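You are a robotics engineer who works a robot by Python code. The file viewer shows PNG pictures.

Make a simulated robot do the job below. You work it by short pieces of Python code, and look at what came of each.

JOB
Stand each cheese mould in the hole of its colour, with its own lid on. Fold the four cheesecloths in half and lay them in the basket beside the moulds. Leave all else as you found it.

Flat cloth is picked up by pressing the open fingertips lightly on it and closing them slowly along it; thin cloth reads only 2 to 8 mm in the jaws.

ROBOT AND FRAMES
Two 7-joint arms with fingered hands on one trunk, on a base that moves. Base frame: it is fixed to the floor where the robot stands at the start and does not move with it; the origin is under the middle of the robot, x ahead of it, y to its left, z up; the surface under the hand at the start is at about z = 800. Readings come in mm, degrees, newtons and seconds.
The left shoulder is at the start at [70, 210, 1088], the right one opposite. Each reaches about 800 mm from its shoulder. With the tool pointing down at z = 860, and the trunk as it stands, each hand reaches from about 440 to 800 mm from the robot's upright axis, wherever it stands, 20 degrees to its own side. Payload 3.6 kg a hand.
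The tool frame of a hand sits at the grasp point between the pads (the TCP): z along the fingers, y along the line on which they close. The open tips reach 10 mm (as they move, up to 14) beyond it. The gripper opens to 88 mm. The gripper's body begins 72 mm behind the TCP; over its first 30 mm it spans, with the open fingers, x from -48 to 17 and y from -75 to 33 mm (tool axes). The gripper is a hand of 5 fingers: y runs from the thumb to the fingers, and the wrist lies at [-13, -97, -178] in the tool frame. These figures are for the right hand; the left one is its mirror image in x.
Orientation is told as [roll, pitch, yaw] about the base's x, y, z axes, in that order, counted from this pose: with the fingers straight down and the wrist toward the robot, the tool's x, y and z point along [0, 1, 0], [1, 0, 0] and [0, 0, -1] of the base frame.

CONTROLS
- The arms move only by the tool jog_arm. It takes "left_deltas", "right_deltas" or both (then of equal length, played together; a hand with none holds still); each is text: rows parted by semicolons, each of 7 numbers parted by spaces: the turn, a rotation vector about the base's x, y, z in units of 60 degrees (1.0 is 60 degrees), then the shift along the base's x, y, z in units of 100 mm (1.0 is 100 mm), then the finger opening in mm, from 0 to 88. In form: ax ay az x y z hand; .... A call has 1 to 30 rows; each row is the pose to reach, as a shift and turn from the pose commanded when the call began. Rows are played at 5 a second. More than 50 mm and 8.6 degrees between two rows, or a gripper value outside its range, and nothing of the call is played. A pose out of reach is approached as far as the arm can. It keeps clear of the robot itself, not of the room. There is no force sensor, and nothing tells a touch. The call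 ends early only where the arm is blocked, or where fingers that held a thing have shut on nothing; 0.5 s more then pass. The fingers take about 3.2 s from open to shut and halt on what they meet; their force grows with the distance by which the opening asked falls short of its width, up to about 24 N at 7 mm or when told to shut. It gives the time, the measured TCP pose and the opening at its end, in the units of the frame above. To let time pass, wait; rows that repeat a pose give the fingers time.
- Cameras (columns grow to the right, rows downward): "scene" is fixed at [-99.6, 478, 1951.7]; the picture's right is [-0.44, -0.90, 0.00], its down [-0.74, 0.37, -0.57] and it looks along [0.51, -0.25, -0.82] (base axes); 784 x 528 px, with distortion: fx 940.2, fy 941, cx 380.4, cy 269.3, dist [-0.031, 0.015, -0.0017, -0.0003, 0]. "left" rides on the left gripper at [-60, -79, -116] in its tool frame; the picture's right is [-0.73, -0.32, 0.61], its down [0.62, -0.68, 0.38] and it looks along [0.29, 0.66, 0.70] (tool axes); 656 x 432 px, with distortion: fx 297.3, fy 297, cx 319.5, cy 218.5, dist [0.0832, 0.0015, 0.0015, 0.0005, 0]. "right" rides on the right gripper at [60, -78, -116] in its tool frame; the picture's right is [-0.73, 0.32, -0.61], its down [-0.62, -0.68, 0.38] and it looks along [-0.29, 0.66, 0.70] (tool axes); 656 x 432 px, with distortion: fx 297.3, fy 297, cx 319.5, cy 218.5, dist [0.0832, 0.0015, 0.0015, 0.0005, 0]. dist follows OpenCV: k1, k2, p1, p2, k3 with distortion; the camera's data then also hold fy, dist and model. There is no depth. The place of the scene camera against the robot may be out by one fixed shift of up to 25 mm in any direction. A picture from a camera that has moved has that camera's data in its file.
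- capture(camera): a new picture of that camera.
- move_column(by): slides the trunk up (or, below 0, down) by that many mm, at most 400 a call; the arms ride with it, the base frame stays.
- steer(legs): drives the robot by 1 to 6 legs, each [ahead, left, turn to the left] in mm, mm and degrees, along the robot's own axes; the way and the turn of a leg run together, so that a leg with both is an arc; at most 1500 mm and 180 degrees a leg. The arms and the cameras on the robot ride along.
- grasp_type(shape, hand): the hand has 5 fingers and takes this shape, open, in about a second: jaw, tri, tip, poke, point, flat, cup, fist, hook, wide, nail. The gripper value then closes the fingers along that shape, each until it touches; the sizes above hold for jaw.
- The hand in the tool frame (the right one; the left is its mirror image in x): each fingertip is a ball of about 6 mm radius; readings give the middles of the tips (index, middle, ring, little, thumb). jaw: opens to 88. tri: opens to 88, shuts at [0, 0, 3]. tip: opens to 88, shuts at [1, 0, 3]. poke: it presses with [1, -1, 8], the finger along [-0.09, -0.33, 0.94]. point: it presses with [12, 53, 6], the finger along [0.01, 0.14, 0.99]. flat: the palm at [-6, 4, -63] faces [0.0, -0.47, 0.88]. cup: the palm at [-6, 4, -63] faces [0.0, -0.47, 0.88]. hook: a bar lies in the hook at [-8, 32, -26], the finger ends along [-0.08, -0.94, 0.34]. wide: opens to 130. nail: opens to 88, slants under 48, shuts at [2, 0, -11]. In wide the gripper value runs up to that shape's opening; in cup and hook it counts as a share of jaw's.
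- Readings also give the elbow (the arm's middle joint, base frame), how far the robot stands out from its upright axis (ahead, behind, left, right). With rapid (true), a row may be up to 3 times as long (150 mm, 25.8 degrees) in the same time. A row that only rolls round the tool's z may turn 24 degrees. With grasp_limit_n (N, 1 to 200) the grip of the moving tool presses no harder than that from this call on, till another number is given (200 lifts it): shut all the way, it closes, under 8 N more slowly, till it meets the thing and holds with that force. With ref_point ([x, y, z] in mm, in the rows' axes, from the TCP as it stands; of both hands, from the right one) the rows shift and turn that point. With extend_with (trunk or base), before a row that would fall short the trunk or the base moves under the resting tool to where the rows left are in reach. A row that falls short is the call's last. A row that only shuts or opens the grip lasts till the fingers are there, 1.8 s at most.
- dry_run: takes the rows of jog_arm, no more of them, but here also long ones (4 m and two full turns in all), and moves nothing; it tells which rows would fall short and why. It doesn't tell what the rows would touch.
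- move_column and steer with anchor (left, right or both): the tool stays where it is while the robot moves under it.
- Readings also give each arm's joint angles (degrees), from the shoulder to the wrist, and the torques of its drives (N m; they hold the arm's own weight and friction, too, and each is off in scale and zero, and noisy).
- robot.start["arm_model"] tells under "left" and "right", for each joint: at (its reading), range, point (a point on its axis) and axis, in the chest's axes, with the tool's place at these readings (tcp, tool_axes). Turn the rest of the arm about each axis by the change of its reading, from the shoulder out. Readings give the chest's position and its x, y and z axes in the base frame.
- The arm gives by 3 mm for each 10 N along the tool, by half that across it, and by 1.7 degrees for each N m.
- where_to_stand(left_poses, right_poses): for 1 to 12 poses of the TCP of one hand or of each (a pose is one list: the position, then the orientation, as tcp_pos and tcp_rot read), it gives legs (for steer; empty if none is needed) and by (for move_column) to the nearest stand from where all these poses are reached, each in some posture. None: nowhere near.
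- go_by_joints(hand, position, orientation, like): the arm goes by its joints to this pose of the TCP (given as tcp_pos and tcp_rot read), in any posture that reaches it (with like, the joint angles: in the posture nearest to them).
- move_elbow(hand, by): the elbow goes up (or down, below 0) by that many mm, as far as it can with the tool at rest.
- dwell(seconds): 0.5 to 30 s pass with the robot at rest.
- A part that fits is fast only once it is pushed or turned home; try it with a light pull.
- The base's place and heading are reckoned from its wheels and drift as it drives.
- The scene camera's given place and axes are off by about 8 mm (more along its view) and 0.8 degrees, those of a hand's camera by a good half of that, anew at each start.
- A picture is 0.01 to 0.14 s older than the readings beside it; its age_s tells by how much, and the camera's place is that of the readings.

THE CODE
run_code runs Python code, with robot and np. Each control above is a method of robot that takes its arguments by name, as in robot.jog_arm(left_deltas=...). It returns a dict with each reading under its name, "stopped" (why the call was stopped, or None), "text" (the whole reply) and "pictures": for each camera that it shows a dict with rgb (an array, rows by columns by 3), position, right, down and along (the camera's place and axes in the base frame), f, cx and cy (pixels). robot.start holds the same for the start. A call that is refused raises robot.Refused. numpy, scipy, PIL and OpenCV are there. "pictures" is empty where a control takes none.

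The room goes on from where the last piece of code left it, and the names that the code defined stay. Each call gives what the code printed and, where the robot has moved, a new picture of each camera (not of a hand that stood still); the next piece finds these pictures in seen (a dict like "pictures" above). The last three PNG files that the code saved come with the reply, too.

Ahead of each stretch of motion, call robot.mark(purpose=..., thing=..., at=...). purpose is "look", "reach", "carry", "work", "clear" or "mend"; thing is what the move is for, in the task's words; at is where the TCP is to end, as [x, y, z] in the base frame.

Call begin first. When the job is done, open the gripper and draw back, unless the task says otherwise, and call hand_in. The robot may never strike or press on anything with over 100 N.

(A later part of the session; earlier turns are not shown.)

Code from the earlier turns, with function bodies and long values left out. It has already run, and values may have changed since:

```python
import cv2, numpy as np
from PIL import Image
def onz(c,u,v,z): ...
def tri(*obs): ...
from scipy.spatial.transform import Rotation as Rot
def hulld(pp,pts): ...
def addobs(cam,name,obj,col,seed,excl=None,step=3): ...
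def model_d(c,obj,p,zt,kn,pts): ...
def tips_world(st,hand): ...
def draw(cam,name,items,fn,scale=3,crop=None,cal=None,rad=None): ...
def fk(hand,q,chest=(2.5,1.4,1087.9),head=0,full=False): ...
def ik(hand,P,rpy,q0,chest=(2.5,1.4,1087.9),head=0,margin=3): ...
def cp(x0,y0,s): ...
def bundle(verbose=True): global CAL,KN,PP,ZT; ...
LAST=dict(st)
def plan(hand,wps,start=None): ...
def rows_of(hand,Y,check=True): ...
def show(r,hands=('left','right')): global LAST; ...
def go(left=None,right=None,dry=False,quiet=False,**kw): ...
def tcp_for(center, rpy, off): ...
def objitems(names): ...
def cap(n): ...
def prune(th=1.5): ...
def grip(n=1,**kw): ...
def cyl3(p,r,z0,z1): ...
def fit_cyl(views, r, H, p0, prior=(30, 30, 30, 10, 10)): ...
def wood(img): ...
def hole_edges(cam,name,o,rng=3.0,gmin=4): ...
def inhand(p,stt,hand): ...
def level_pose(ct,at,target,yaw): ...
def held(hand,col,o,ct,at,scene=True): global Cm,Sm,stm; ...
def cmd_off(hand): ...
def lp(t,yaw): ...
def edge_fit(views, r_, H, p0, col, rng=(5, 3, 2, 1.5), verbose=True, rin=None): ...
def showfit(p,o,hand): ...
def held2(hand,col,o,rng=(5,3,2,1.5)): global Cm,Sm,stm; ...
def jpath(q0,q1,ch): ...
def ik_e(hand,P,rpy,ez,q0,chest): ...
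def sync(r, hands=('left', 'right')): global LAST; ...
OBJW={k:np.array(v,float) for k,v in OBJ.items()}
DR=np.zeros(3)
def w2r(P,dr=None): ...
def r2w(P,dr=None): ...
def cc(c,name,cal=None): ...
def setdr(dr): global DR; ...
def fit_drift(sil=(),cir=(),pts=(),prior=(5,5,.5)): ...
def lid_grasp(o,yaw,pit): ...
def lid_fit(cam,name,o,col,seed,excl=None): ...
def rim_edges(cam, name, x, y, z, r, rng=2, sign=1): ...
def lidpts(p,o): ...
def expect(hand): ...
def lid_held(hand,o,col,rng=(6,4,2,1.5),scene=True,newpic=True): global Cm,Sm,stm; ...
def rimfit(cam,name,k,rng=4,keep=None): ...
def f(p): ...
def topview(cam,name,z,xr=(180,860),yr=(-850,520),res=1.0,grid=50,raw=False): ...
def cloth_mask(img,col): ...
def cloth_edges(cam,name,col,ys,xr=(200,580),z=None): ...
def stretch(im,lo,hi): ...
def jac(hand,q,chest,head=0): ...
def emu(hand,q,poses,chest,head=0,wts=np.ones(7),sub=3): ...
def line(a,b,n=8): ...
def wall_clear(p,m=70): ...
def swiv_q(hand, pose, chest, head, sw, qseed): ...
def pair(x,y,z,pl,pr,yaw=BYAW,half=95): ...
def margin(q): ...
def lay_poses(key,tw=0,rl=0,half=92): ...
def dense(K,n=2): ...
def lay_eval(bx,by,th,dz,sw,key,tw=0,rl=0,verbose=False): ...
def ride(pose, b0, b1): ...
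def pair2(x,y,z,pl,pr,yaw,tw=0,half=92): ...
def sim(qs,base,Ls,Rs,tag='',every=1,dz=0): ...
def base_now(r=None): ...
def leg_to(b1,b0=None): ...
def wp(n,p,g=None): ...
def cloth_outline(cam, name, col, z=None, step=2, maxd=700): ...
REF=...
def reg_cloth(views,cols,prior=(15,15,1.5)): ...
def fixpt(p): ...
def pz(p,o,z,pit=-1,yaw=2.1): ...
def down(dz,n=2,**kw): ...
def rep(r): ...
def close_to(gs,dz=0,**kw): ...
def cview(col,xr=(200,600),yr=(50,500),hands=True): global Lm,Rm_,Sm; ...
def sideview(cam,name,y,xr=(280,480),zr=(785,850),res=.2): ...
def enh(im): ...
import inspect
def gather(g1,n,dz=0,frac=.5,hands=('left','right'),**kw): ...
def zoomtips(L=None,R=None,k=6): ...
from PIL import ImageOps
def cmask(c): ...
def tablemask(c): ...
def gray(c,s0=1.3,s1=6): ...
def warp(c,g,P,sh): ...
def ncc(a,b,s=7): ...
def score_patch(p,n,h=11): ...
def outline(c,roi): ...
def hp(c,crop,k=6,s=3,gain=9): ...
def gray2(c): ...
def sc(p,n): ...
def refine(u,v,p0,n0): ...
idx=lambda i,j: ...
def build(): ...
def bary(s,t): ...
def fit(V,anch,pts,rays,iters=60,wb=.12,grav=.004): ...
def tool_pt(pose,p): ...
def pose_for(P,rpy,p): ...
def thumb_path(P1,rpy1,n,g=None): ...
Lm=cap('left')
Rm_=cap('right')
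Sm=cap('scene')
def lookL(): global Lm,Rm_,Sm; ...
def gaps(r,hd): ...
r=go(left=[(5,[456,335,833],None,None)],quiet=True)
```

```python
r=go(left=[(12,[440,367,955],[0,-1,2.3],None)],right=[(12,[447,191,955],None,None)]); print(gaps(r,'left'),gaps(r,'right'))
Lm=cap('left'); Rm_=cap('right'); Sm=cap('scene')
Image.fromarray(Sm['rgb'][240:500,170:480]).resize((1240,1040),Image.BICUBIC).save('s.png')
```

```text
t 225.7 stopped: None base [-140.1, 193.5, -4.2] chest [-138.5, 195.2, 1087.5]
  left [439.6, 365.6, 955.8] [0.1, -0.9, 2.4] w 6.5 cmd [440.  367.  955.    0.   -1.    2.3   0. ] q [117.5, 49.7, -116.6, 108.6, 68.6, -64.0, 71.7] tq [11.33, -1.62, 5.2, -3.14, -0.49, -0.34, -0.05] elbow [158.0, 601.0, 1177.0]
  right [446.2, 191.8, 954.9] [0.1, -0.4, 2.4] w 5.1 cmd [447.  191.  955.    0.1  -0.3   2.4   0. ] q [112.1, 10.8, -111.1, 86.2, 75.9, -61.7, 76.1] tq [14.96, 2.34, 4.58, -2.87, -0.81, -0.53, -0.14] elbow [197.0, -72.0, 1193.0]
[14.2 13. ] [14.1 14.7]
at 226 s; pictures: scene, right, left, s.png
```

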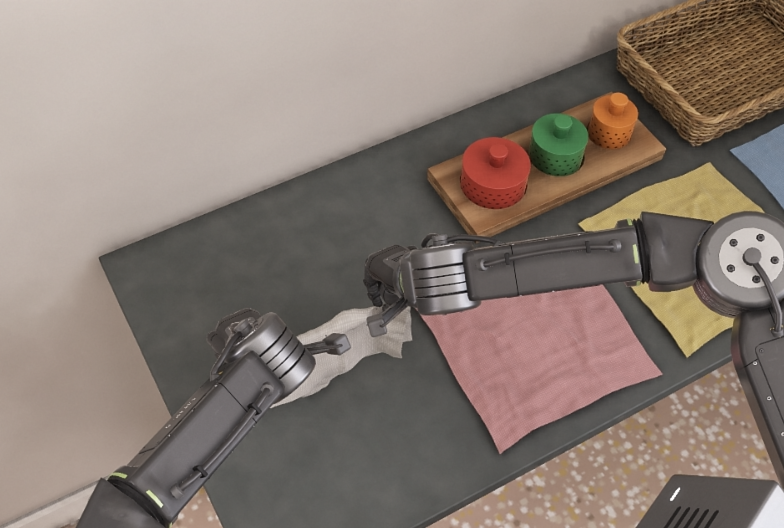

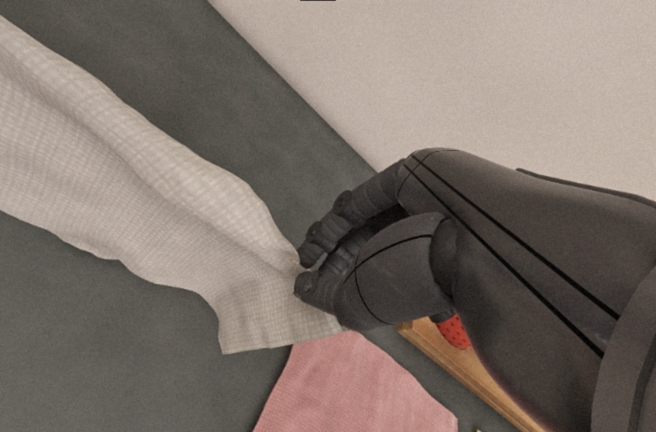

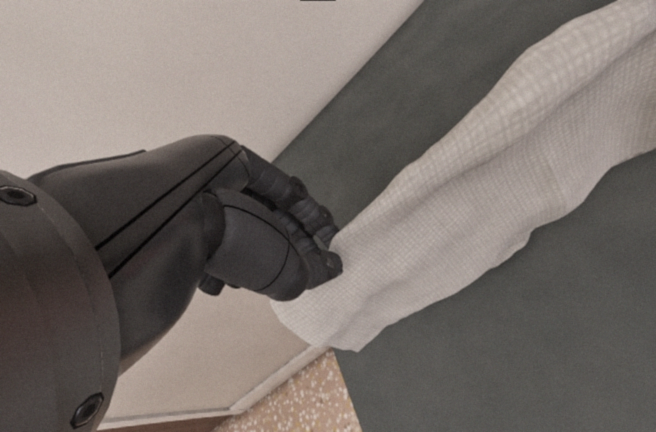

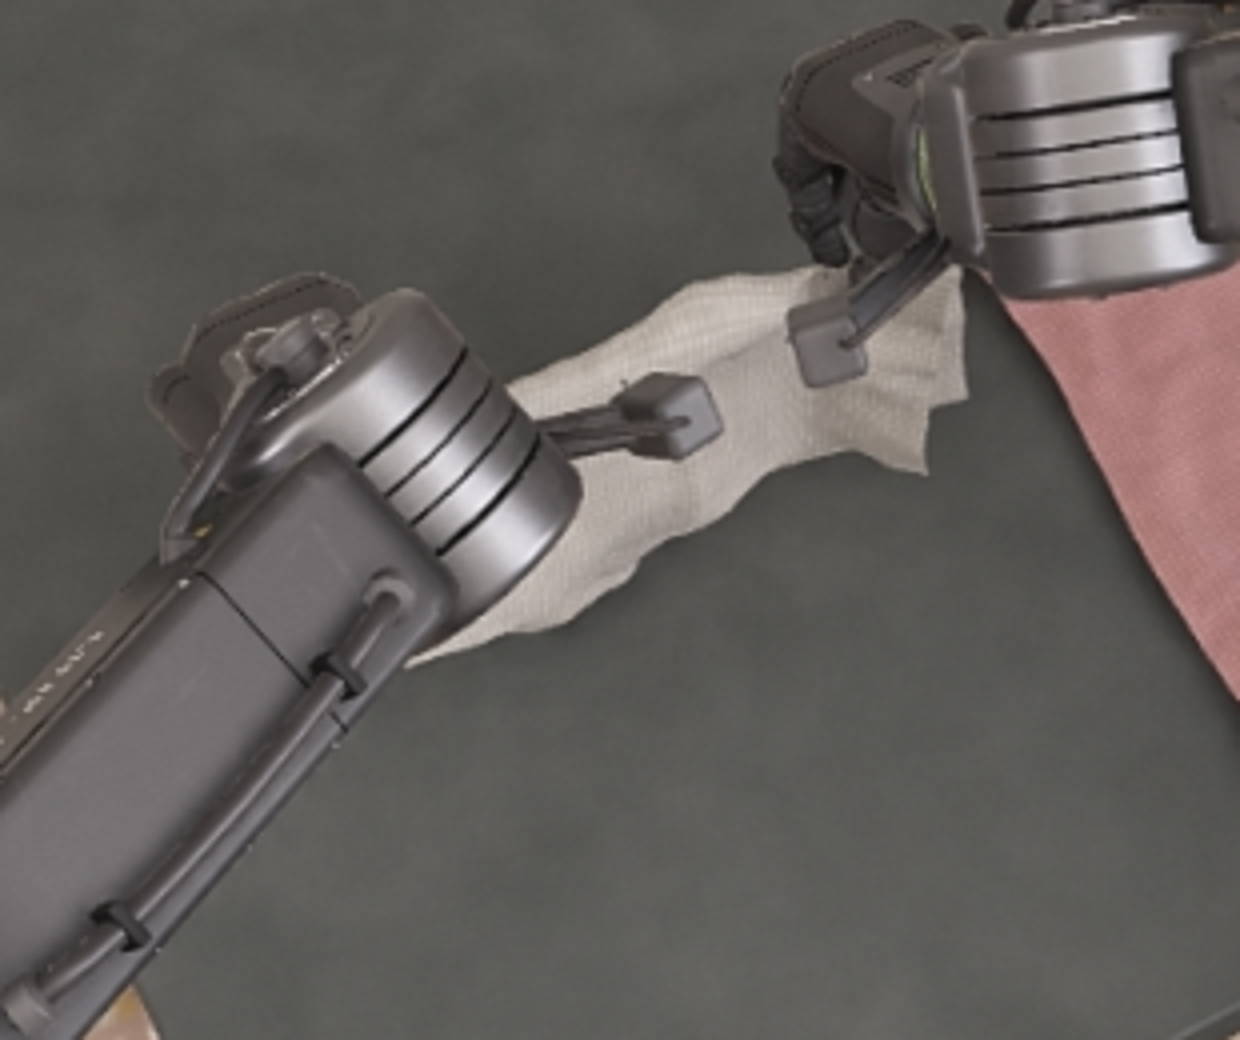

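```python
cl,cr,cs=cc(Lm,'left'),cc(Rm_,'right'),cc(Sm,'scene')
print('near-right',tri((cr,222,353.5),(cs,401.6,358.1)),'near-left',tri((cl,359,351.5),(cs,271,406.4)))
print('far-right on z',[onz(cs,411.6,339.2,z).round(0) for z in (820,830,840)])
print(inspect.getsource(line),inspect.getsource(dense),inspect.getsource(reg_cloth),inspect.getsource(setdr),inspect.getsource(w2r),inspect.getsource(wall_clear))
LS=(85,-205,-22); b0=base_now(); HALF=88
KF=[(535,-480,958,-15,10,-6,-6),(548,-580,958,-18,16,2.3,-10),(605,-586,945,-16,10,2.3,-10),(650,-586,897,-14,2,2.3,-9),(690,-586,857,-14,-6,2.3,-8),(728,-586,820,-14,-13,2.3,-7)]
K=[pair2(*k,half=HALF) for k in KF]
c0=[ride(p,LS,b0) for p in K[0]]; print(c0)
YL=plan('left',[wp(12,c0[0])]); YR=plan('right',[wp(12,c0[1])])
qs=(np.array(LAST['left_joint angles']),np.array(LAST['right_joint angles']))
qs1=sim(qs,b0,YL[:,:6],YR[:,:6],'to carry',4)
YL2=plan('left',[wp(n,k[0]) for n,k in zip((6,4,4,4,5),K[1:])],np.r_[K[0][0],0]); YR2=plan('right',[wp(n,k[1]) for n,k in zip((6,4,4,4,5),K[1:])],np.r_[K[0][1],0])
qs2=sim(qs1,LS,YL2[:,:6],YR2[:,:6],'lay',3)
```

```text
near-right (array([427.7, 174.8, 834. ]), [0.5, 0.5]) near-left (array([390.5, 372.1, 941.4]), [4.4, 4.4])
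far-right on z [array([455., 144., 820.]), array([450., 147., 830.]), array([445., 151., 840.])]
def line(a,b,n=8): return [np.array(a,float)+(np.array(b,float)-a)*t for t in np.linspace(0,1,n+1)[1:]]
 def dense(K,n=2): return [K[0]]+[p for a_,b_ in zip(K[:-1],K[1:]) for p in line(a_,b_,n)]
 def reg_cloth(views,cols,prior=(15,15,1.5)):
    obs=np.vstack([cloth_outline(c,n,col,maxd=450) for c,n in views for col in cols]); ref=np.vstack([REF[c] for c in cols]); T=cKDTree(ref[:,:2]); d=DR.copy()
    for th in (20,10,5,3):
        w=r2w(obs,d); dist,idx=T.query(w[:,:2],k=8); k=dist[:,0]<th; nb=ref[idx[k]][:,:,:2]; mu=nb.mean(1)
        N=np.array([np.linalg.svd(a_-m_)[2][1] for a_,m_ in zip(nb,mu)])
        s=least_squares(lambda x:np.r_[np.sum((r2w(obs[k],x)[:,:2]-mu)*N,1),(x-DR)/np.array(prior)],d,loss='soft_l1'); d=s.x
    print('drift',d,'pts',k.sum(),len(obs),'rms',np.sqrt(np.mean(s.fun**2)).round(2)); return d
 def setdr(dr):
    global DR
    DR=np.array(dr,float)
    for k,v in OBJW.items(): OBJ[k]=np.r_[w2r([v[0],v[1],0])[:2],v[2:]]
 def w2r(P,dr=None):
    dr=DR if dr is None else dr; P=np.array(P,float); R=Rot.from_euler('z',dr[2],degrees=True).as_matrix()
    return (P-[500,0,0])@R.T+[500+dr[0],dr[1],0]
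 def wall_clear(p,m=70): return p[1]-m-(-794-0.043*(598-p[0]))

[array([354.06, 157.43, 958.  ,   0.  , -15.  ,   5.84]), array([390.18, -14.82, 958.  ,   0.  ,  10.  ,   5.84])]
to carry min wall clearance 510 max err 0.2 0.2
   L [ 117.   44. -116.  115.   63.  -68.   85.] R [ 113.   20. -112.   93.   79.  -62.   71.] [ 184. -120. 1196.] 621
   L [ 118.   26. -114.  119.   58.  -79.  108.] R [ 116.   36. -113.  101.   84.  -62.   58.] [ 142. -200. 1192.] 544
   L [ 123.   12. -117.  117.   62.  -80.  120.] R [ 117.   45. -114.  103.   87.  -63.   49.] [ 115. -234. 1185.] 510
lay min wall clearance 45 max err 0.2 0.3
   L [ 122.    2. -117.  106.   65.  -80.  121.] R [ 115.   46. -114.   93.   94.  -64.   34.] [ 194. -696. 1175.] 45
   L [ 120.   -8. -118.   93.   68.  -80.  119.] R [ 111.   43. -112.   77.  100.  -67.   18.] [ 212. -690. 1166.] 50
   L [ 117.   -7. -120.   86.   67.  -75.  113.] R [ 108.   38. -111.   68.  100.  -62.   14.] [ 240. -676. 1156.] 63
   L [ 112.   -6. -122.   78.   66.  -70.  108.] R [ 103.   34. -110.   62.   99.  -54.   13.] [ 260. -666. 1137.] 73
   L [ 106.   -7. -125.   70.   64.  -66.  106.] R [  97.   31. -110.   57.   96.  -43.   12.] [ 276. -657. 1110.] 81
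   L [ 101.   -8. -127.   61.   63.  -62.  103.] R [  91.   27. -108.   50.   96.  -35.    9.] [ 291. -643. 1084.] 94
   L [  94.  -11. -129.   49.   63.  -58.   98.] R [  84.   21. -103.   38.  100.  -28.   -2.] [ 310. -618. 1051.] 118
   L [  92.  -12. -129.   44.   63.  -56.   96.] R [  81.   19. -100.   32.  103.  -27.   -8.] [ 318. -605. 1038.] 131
at 226 s; pictures: none, as the robot has not moved
```

```python
robot.mark(purpose='carry',thing='folded white cheesecloth to the basket',at=[725,-674,820])
YL=plan('left',[wp(10,c0[0])]); YR=plan('right',[wp(10,c0[1])])
r=go(left=YL,right=YR); print(gaps(r,'left'),gaps(r,'right'))
leg=leg_to(LS); print(leg)
r=robot.steer(legs=[leg]); sync(r); print(gaps(r,'left'),gaps(r,'right'))
Lm=cap('left'); Rm_=cap('right'); Sm=cap('scene')
```

```text
t 229.4 stopped: None base [-140.1, 193.5, -4.2] chest [-139.0, 193.2, 1086.8]
  left [353.7, 156.5, 958.8] [0.2, -14.8, 5.7] w 6.5 cmd [354.1 157.4 958.    0.  -15.    5.8   0. ] q [129.2, 7.9, -123.0, 117.0, 65.2, -73.3, 123.5] tq [10.48, 1.85, 3.39, -3.31, -0.34, -0.4, 0.04] elbow [192.0, 399.0, 1269.0]
  right [389.4, -15.4, 957.9] [0.2, 9.9, 5.8] w 5.1 cmd [390.2 -14.8 958.    0.   10.    5.8   0. ] q [117.7, 45.1, -114.7, 103.7, 87.1, -62.4, 49.7] tq [12.14, -2.64, 5.34, -2.32, -0.51, -0.06, -0.14] elbow [112.0, -234.0, 1185.0]
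[12.2 12.6] [14.1 15.6]
[311.50330459890483, -338.09371063427017, -17.842539531897444]
t 232.6 stopped: None base [79.7, -192.7, -21.7] chest [83.1, -197.6, 1086.8]
  left [542.3, -380.0, 958.4] [0.2, -14.7, -11.7] w 6.5 cmd [ 542.7 -379.1  957.6    0.   -14.9  -11.6    0. ] q [129.2, 7.9, -123.0, 116.9, 65.2, -73.3, 123.5] tq [10.58, 1.42, 3.49, -3.1, -0.36, -0.46, 0.07] elbow [460.0, -99.0, 1269.0]
  right [524.9, -554.5, 957.9] [0.3, 9.9, -11.6] w 5.1 cmd [ 525.7 -553.9  958.     0.1   10.   -11.6    0. ] q [117.7, 45.0, -114.7, 103.6, 87.2, -62.4, 49.7] tq [13.04, -2.59, 5.71, -1.76, -0.62, -0.04, 0.05] elbow [194.0, -679.0, 1186.0]
[12.2 12.6] [12.9 15.6]
at 233 s; pictures: scene, right, left
```

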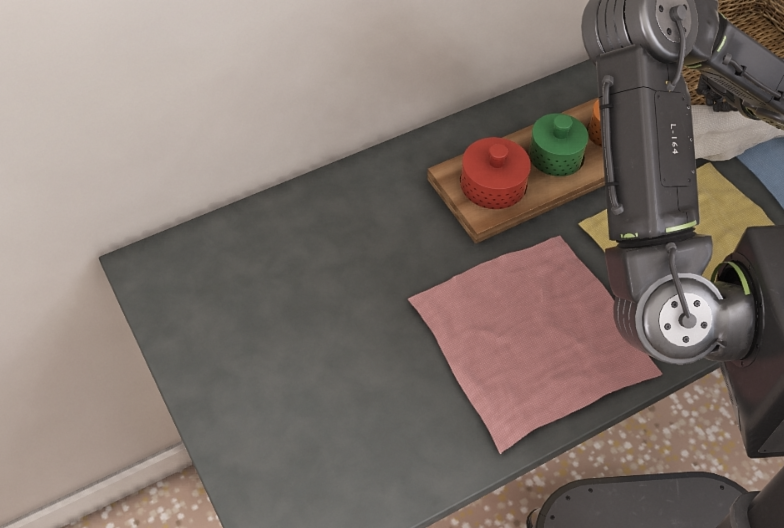

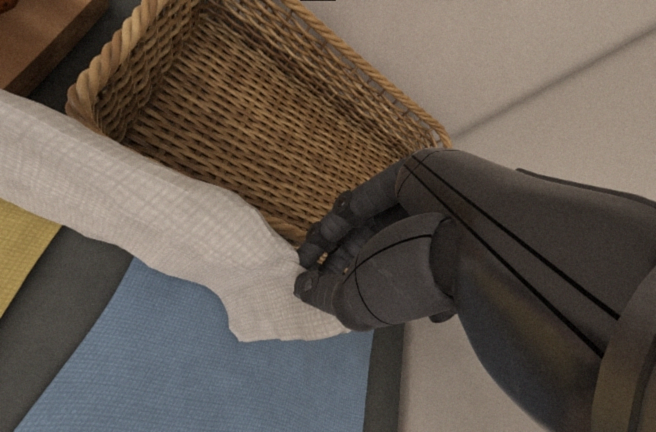

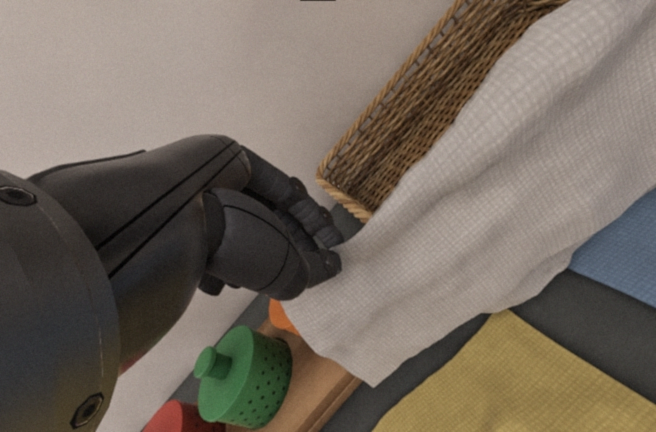

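```python
try:
    d=reg_cloth([(Lm,'left'),(Rm_,'right')],['yellow','blue']); setdr(d)
except Exception as e: print(e)
def rect(x0,x1,y0,y1,z,yaw=2.3,n=25):
    c=np.array([(x0+x1)/2,(y0+y1)/2]); P=np.array([[x0,y0],[x0,y1],[x1,y1],[x1,y0],[x0,y0]],float); P=np.vstack([np.linspace(a,b,n) for a,b in zip(P[:-1],P[1:])])
    R=Rot.from_euler('z',yaw,degrees=True).as_matrix()[:2,:2]; return np.c_[(P-c)@R.T+c,np.full(len(P),z)]
FLOOR=rect(588,795,-745,-440,808); RIM=rect(568,815,-765,-420,880)
items=[(w2r(FLOOR),(0,255,0)),(w2r(RIM),(0,255,255)),(w2r(REF['yellow']),(255,0,0)),(w2r(REF['blue']),(255,0,0))]
draw(Rm_,'right',items,'r.png',2); draw(Lm,'left',items,'l.png',2)
print(OBJW)
```

```text
drift [-0.88 12.69  0.71] pts 104 119 rms 0.3
{'mr': array([629.69,  51.05,  49.96,  57.51]), 'mg': array([582.15, 177.11,  41.99,  57.4 ]), 'mo': array([589.47, 316.65,  33.97,  57.57]), 'lr': array([721.66, 182.81,  51.01,   8.13]), 'lg': array([732.16, 304.08,  42.94,   8.11]), 'lo': array([673.34, 418.52,  34.92,   8.26]), 'hr': array([641.95, -95.37,  51.5 ,  23.5 ]), 'hg': array([ 646.59, -213.39,   43.59,   23.49]), 'ho': array([ 650.87, -315.18,   35.78,   23.49]), 'mr2': array([681.29,  77.52,  50.09,  57.13])}
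at 233 s; pictures: r.png, l.png
```

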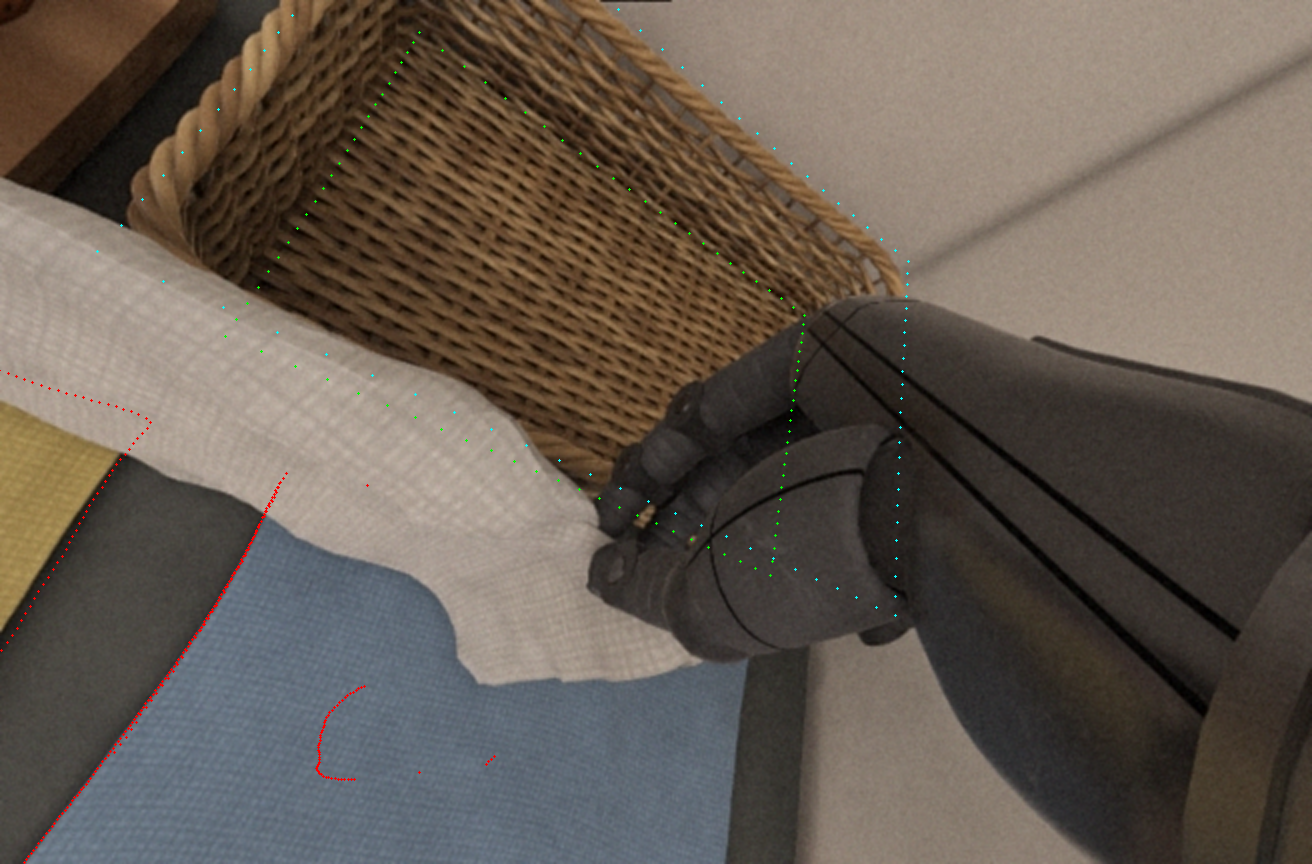

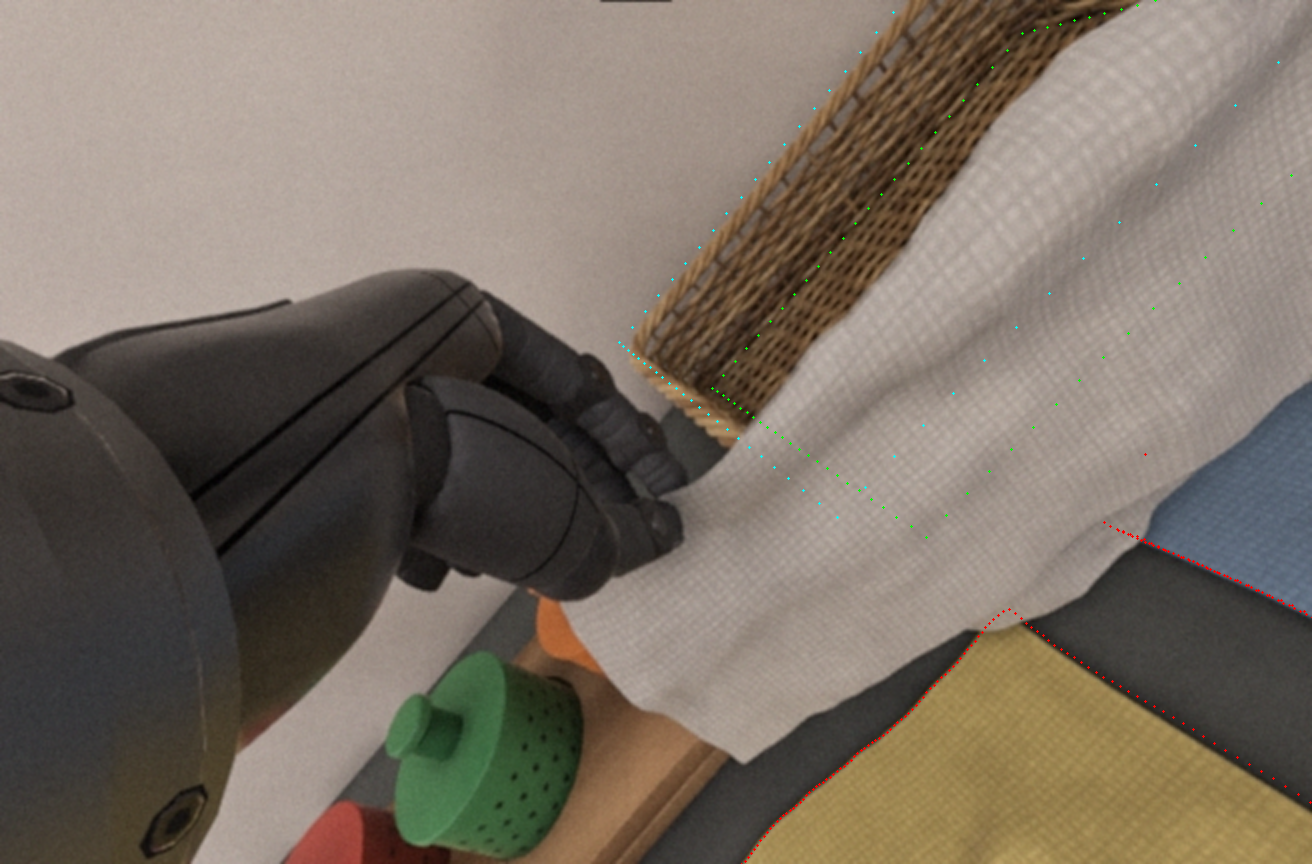

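```python
def wall_clear(p,m=70):
    p=r2w(np.array(p,float)); return p[1]-m-(-794-0.043*(598-p[0]))
def wpose(p):
    p=np.array(p,float); q=p.copy(); q[:3]=w2r(p[:3]); q[5]+=DR[2]; return q
def lay_rows(zend=824,xend=728,ns=(6,4,4,4,6),yc=-588,half=88):
    KF=[(548,yc+6,958,-18,16,2.3,-10),(605,yc,945,-16,10,2.3,-10),(650,yc,897+(zend-820)*.4,-14,2,2.3,-9),(690,yc,857+(zend-820)*.8,-14,-6,2.3,-8),(xend,yc,zend,-14,-13,2.3,-7)]
    K=[[wpose(p) for p in pair2(*k,half=half)] for k in KF]
    return plan('left',[wp(n,k[0]) for n,k in zip(ns,K)]),plan('right',[wp(n,k[1]) for n,k in zip(ns,K)])
def qnow(): return (np.array(LAST['left_joint angles']),np.array(LAST['right_joint angles']))
def bnow(): 
    c=LAST['chest position']; return (c[0]-1.5,c[1]+2,base_now()[2])
YL,YR=lay_rows(); print(len(YL),YL[-1],YR[-1]); print(np.linalg.norm(YL[:,:3]-YR[:,:3],axis=1).round(0))
_=sim(qnow(),bnow(),YL[:,:6],YR[:,:6],'lay',3)
go(left=YL,right=YR,dry=True); print(robot.start['arm_model']['left']['range'])
```

```text
24 [ 729.78 -484.55  824.      0.    -14.     -3.99    0.  ] [ 739.02 -660.31  824.      0.    -13.     -3.99    0.  ]
[176. 176. 176. 176. 176. 176. 176. 176. 176. 176. 176. 176. 176. 176. 176. 176. 176. 176. 176. 176. 176. 176. 176. 176.]
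lay min wall clearance 48 max err 0.2 0.3
   L [ 126.   -0. -121.  106.   68.  -75.  123.] R [ 115.   45. -114.   92.   94.  -64.   34.] [ 197. -684. 1177.] 48
   L [ 123.   -9. -121.   91.   70.  -77.  119.] R [ 111.   41. -112.   74.  101.  -67.   16.] [ 219. -676. 1166.] 56
   L [ 119.   -8. -123.   84.   70.  -72.  113.] R [ 107.   36. -111.   65.  102.  -62.   13.] [ 248. -660. 1155.] 70
   L [ 114.   -8. -125.   76.   69.  -67.  108.] R [ 102.   32. -110.   59.  100.  -54.   11.] [ 268. -649. 1135.] 80
   L [ 107.   -9. -128.   68.   68.  -63.  105.] R [  96.   29. -109.   53.   99.  -44.    9.] [ 283. -639. 1109.] 89
   L [ 102.  -10. -130.   58.   67.  -60.  102.] R [  91.   25. -107.   46.   99.  -36.    5.] [ 298. -624. 1082.] 103
   L [  96.  -12. -131.   48.   67.  -56.   97.] R [  84.   20. -102.   35.  103.  -30.   -5.] [ 315. -600. 1053.] 126
   L [  92.  -13. -132.   41.   67.  -54.   94.] R [ 81.  14. -96.  24. 107. -29. -17.] [ 329. -575. 1035.] 151
every row is in reach
left fingertips at the last pose, as now bent (base frame): [[736.0, -492.0, 824.0], [736.0, -477.0, 825.0], [714.0, -463.0, 877.0], [712.0, -453.0, 881.0], [726.0, -485.0, 823.0]]
right fingertips at the last pose, as now bent (base frame): [[746.0, -653.0, 823.0], [745.0, -668.0, 823.0], [720.0, -680.0, 877.0], [719.0, -690.0, 880.0], [734.0, -659.0, 821.0]]
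[[-66.0, 170.0], [-23.0, 147.0], [-147.0, 147.0], [2.0, 144.0], [-164.0, 164.0], [-81.0, 81.0], [-172.0, 172.0]]
at 234 s; pictures: scene
```

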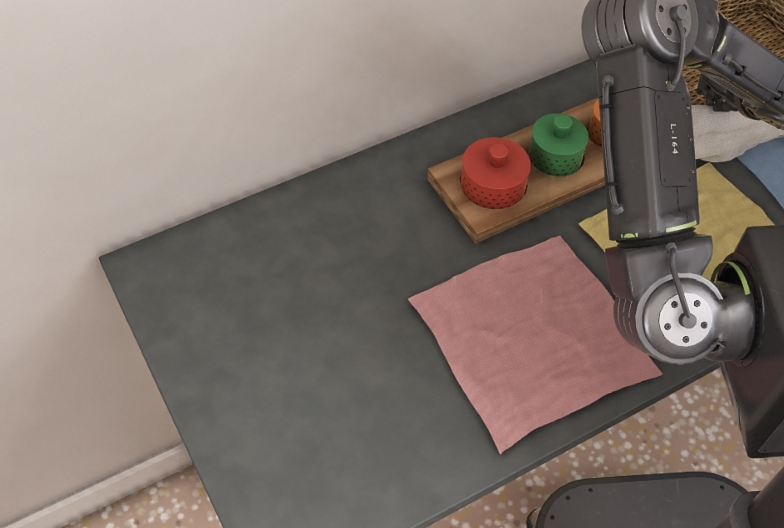

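```python
YL,YR=lay_rows(xend=725)
robot.mark(purpose='carry',thing='folded white cheesecloth into the basket',at=[736,-660,824])
r=go(left=YL[:14],right=YR[:14]); print(gaps(r,'left'),gaps(r,'right'))
def bview():
    global Lm,Rm_,Sm
    Lm=cap('left'); Rm_=cap('right'); Sm=cap('scene'); items=[(w2r(FLOOR),(0,255,0)),(w2r(RIM),(0,255,255))]
    draw(Rm_,'right',items,'r.png',2); draw(Lm,'left',items,'l.png',2)
bview()
```

```text
t 237.2 stopped: None base [79.8, -192.8, -21.7] chest [83.9, -197.5, 1087.8]
  left [651.2, -486.3, 899.6] [0.4, -13.8, -6.3] w 6.5 cmd [ 651.8 -485.5  898.6    0.   -14.    -6.     0. ] q [95.0, -1.5, -104.6, 70.4, 47.8, -79.2, 96.5] tq [13.84, 0.67, 4.35, -1.74, -0.56, -0.26, 0.06] elbow [494.0, -171.0, 1108.0]
  right [660.8, -661.7, 898.3] [0.0, 1.8, -5.8] w 5.1 cmd [ 661.  -661.3  898.6    0.     2.    -6.     0. ] q [97.8, 31.0, -108.6, 56.3, 97.7, -46.8, 10.3] tq [16.99, -0.42, 4.39, -1.93, -0.59, 0.28, 0.04] elbow [275.0, -643.0, 1117.0]
[12.2 12.6] [12.9 15.6]
at 237 s; pictures: scene, right, left, r.png, l.png
```

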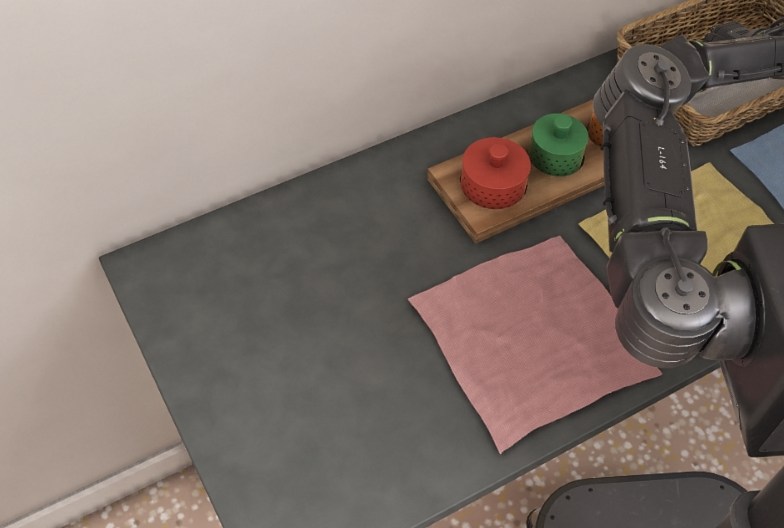

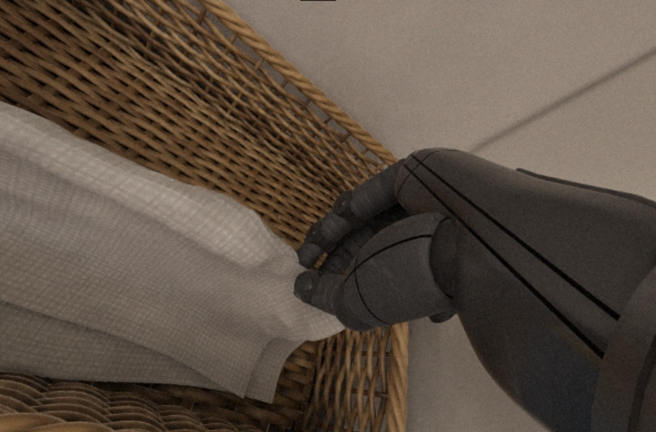

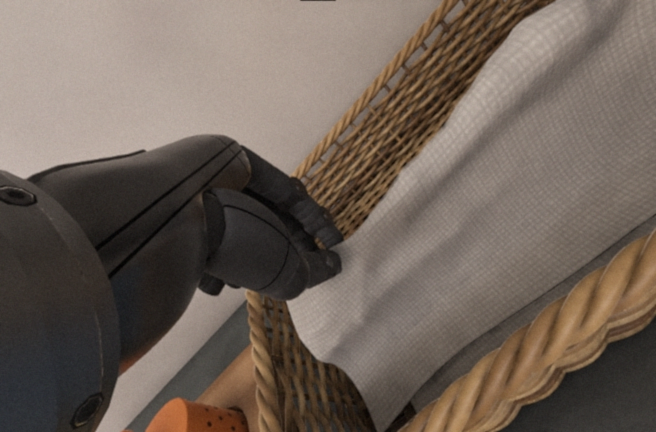

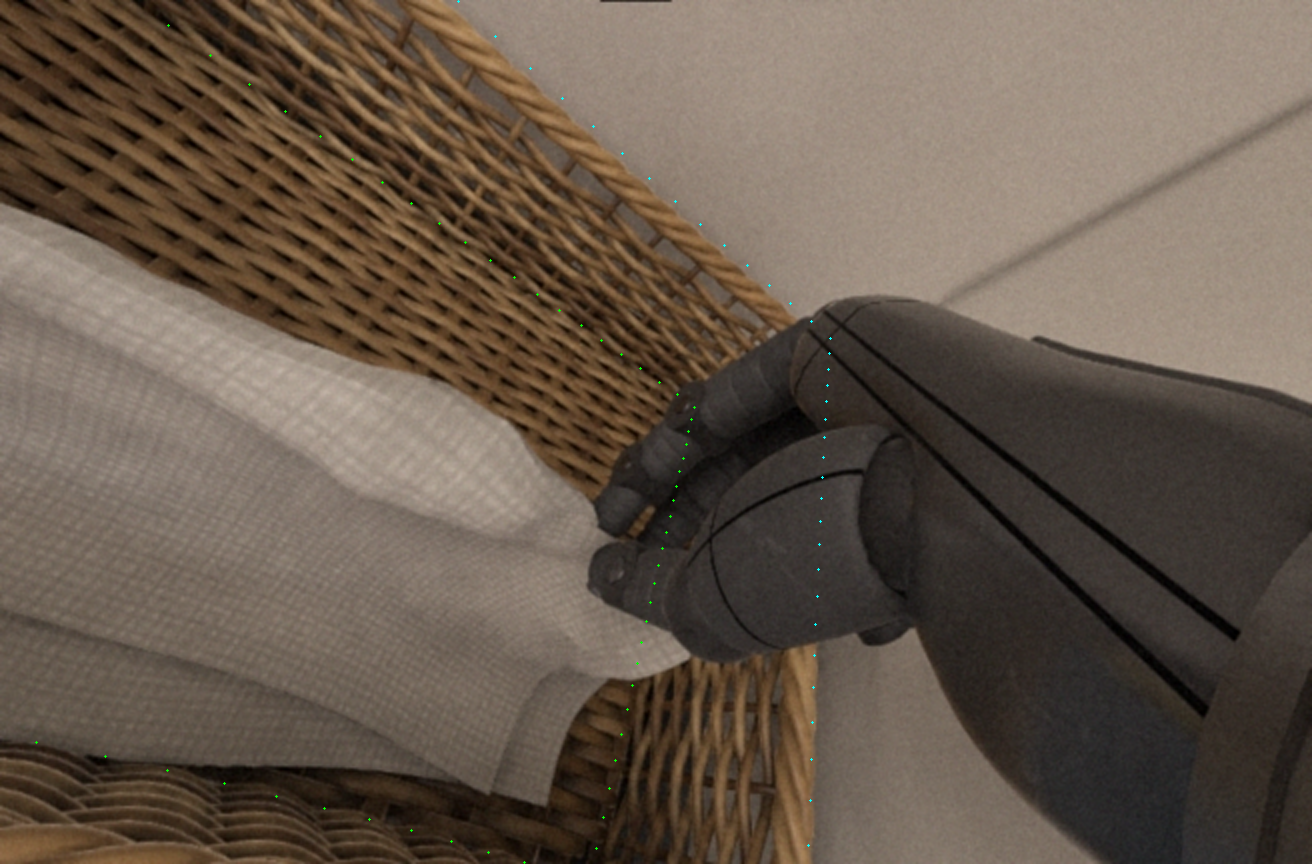

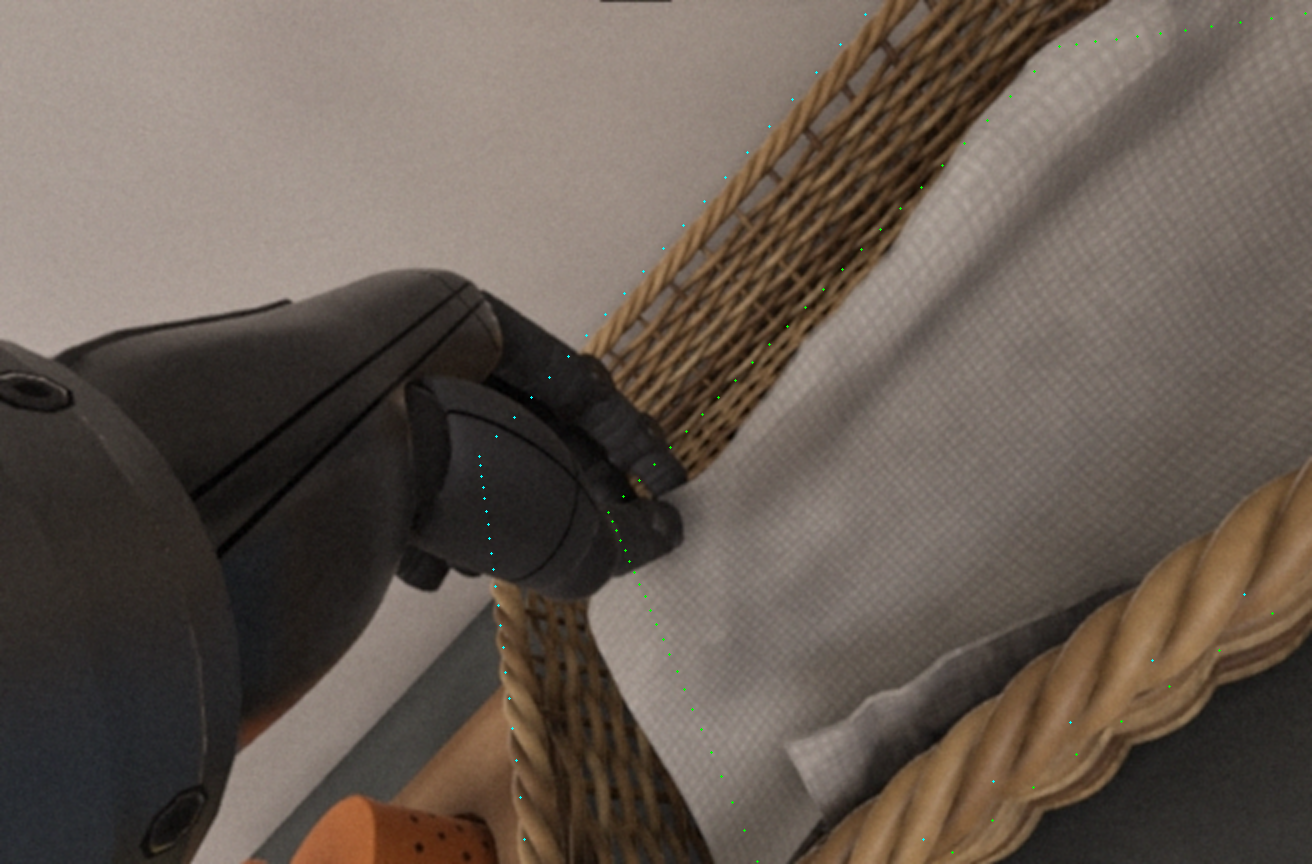

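```python
KF=[(692,-588,860,-15,-8,2.3,-8),(734,-588,824,-17,-18,2.3,-7)]
K=[[wpose(p) for p in pair2(*k,half=88)] for k in KF]
YL=plan('left',[wp(n,k[0]) for n,k in zip((5,6),K)]); YR=plan('right',[wp(n,k[1]) for n,k in zip((5,6),K)])
_=sim(qnow(),bnow(),YL[:,:6],YR[:,:6],'lay',4)
r=go(left=YL,right=YR); print(gaps(r,'left'),gaps(r,'right')); bview()
```

```text
lay min wall clearance 85 max err 0.3 0.2
   L [  91.   -3. -107.   62.   45.  -73.   95.] R [  92.   28. -107.   51.   96.  -36.    8.] [ 290. -634. 1089.] 94
   L [  86.   -6. -109.   49.   43.  -66.   92.] R [  84.   22. -102.   39.   99.  -25.   -1.] [ 309. -610. 1051.] 117
   L [  84.   -9. -109.   41.   43.  -62.   91.] R [ 80.  18. -96.  30. 104. -22. -13.] [ 320. -589. 1030.] 137
t 240.4 stopped: None base [79.8, -192.8, -21.7] chest [84.1, -197.6, 1086.3]
  left [736.0, -485.6, 824.5] [0.3, -16.7, -4.2] w 6.5 cmd [ 735.8 -484.5  824.     0.   -17.    -4.     0. ] q [78.7, -8.2, -94.7, 40.1, 30.0, -65.1, 84.7] tq [14.41, -1.37, 2.66, -1.1, -0.6, -0.1, 0.05] elbow [469.0, -200.0, 1025.0]
  right [745.8, -661.7, 823.3] [-0.1, -18.1, -3.9] w 4.8 cmd [ 745.  -660.2  824.     0.   -18.    -4.     0. ] q [79.5, 17.6, -95.2, 29.3, 104.6, -22.4, -14.8] tq [17.44, 0.51, 2.88, -1.18, -0.31, 0.44, -0.03] elbow [319.0, -585.0, 1029.0]
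[12.2 12.6] [12.9 15.7]
at 240 s; pictures: scene, right, left, r.png, l.png
```

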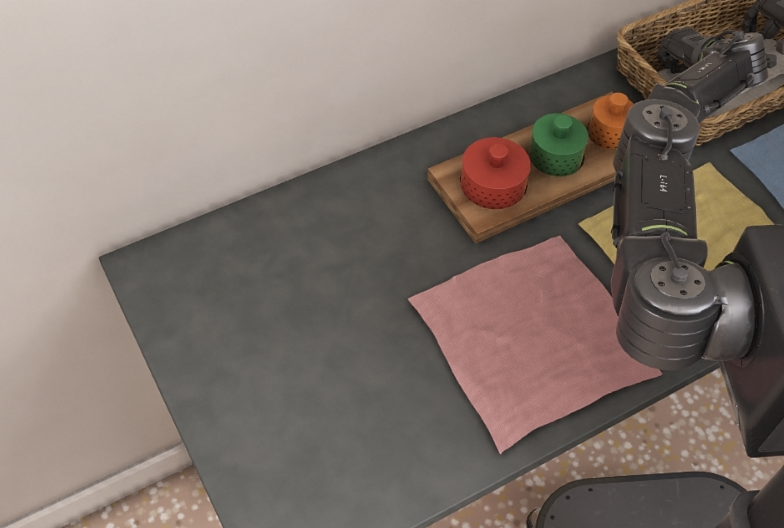

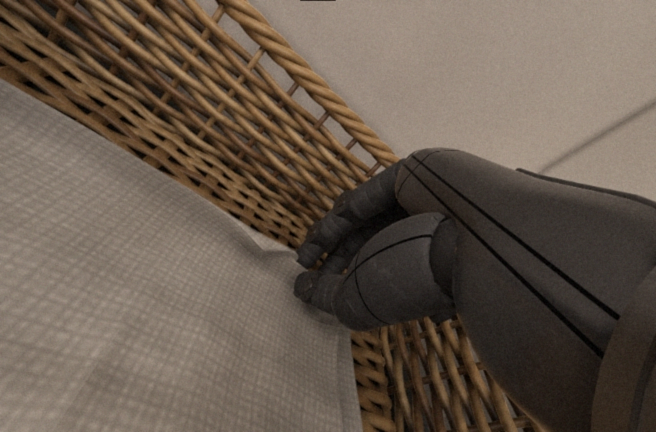

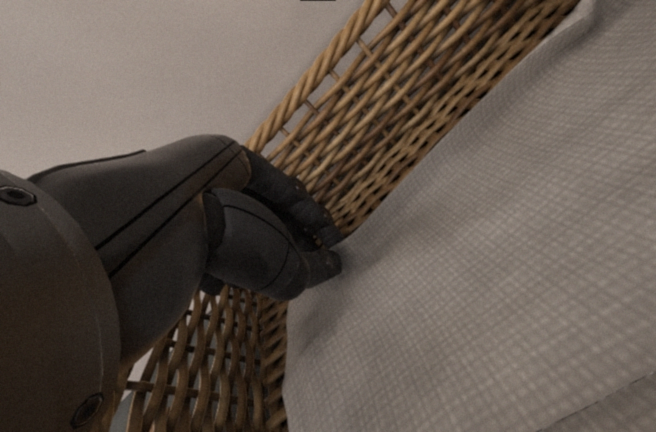

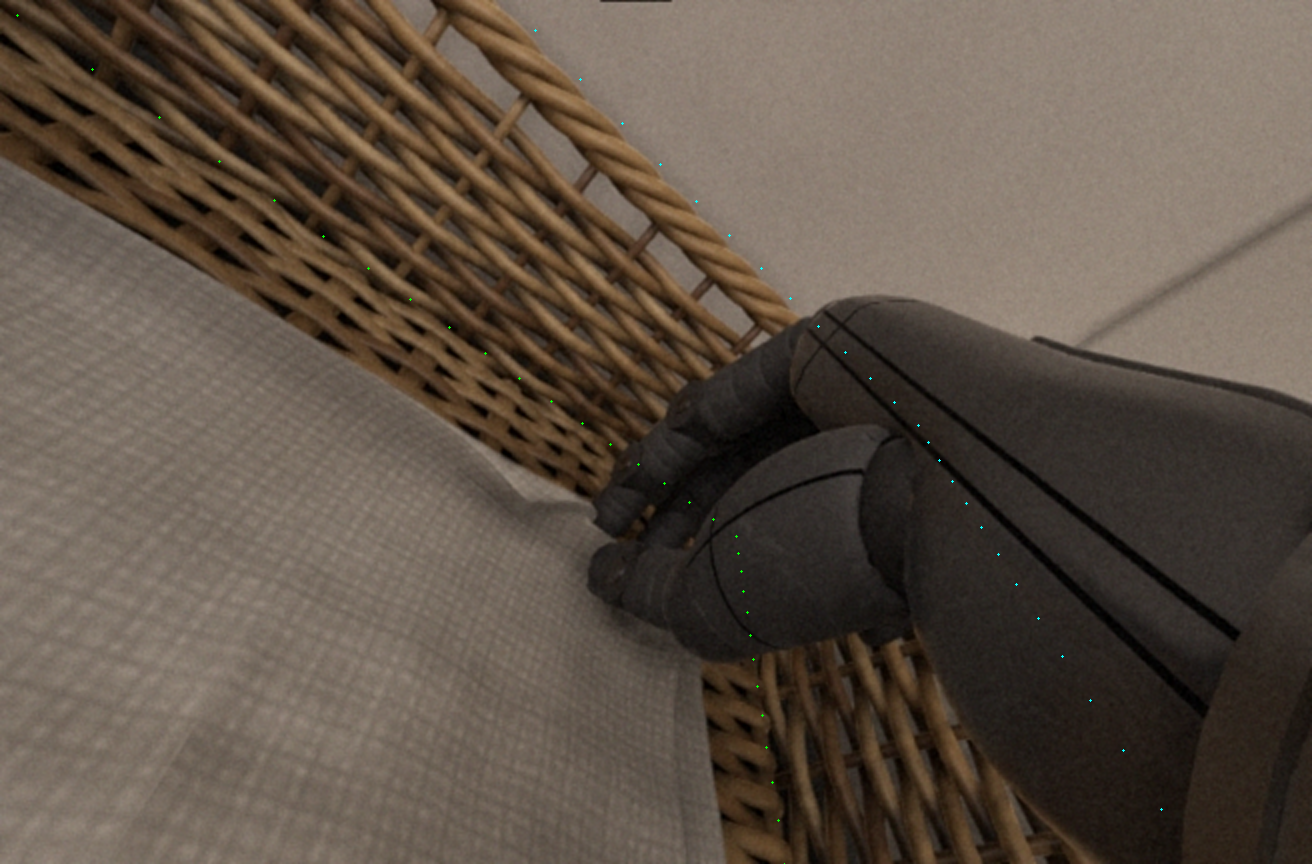

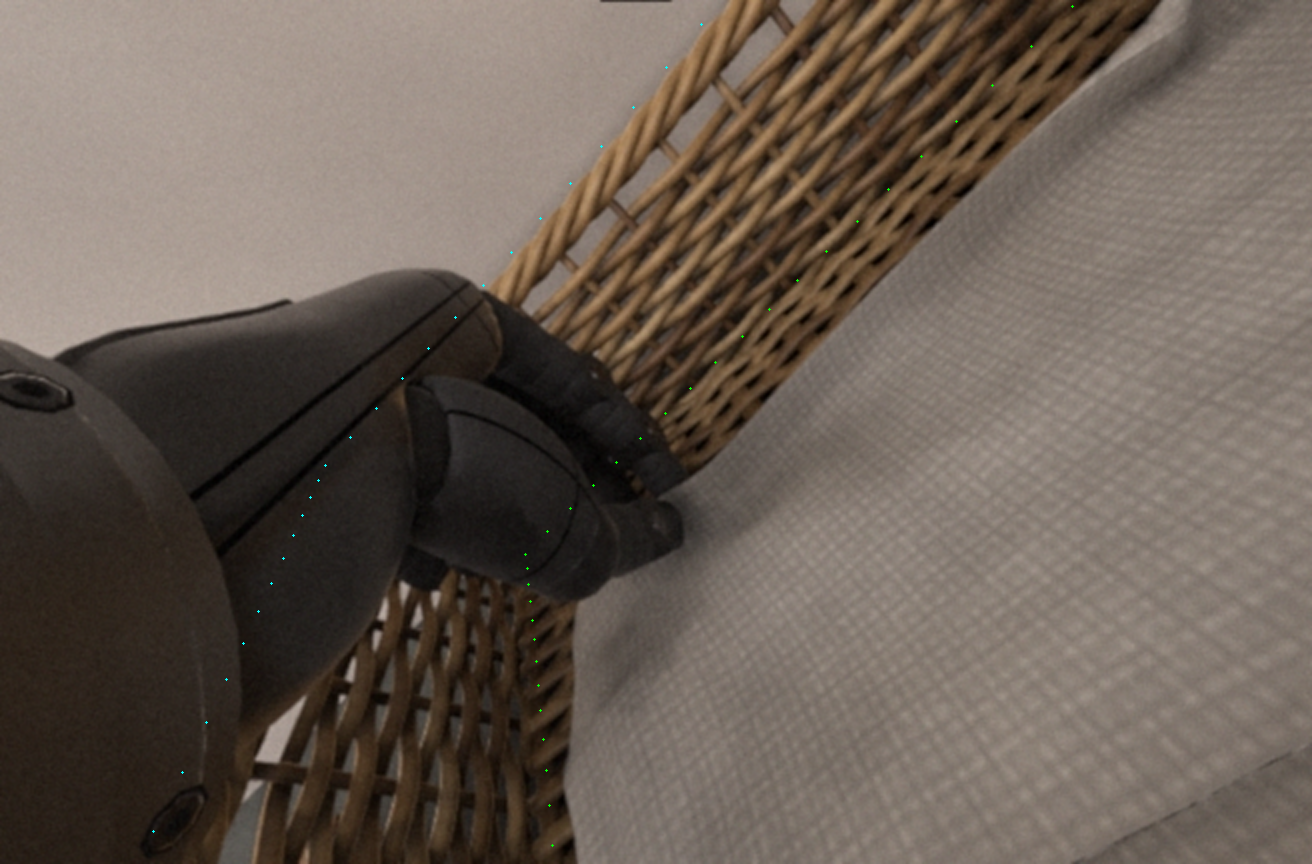

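```python
def btop(z=813,fn='t.png',gain=1.6):
    ims=[np.clip(topview(c,n,z,(560,820),(-770,-390),.5,grid=20).astype(float)*g,0,255).astype(np.uint8) for c,n,g in((Lm,'left',gain),(Rm_,'right',gain),(Sm,'scene',1.2))]
    Image.fromarray(np.vstack([np.hstack(ims[:2]),np.hstack([ims[2],ims[2]*0])])).save(fn)
btop()
ImageOps.autocontrast(Image.fromarray(Lm['rgb'][300:432,476:656]).resize((1080,792),Image.BICUBIC)).save('l.png')
```

```text
at 240 s; pictures: t.png, l.png
```

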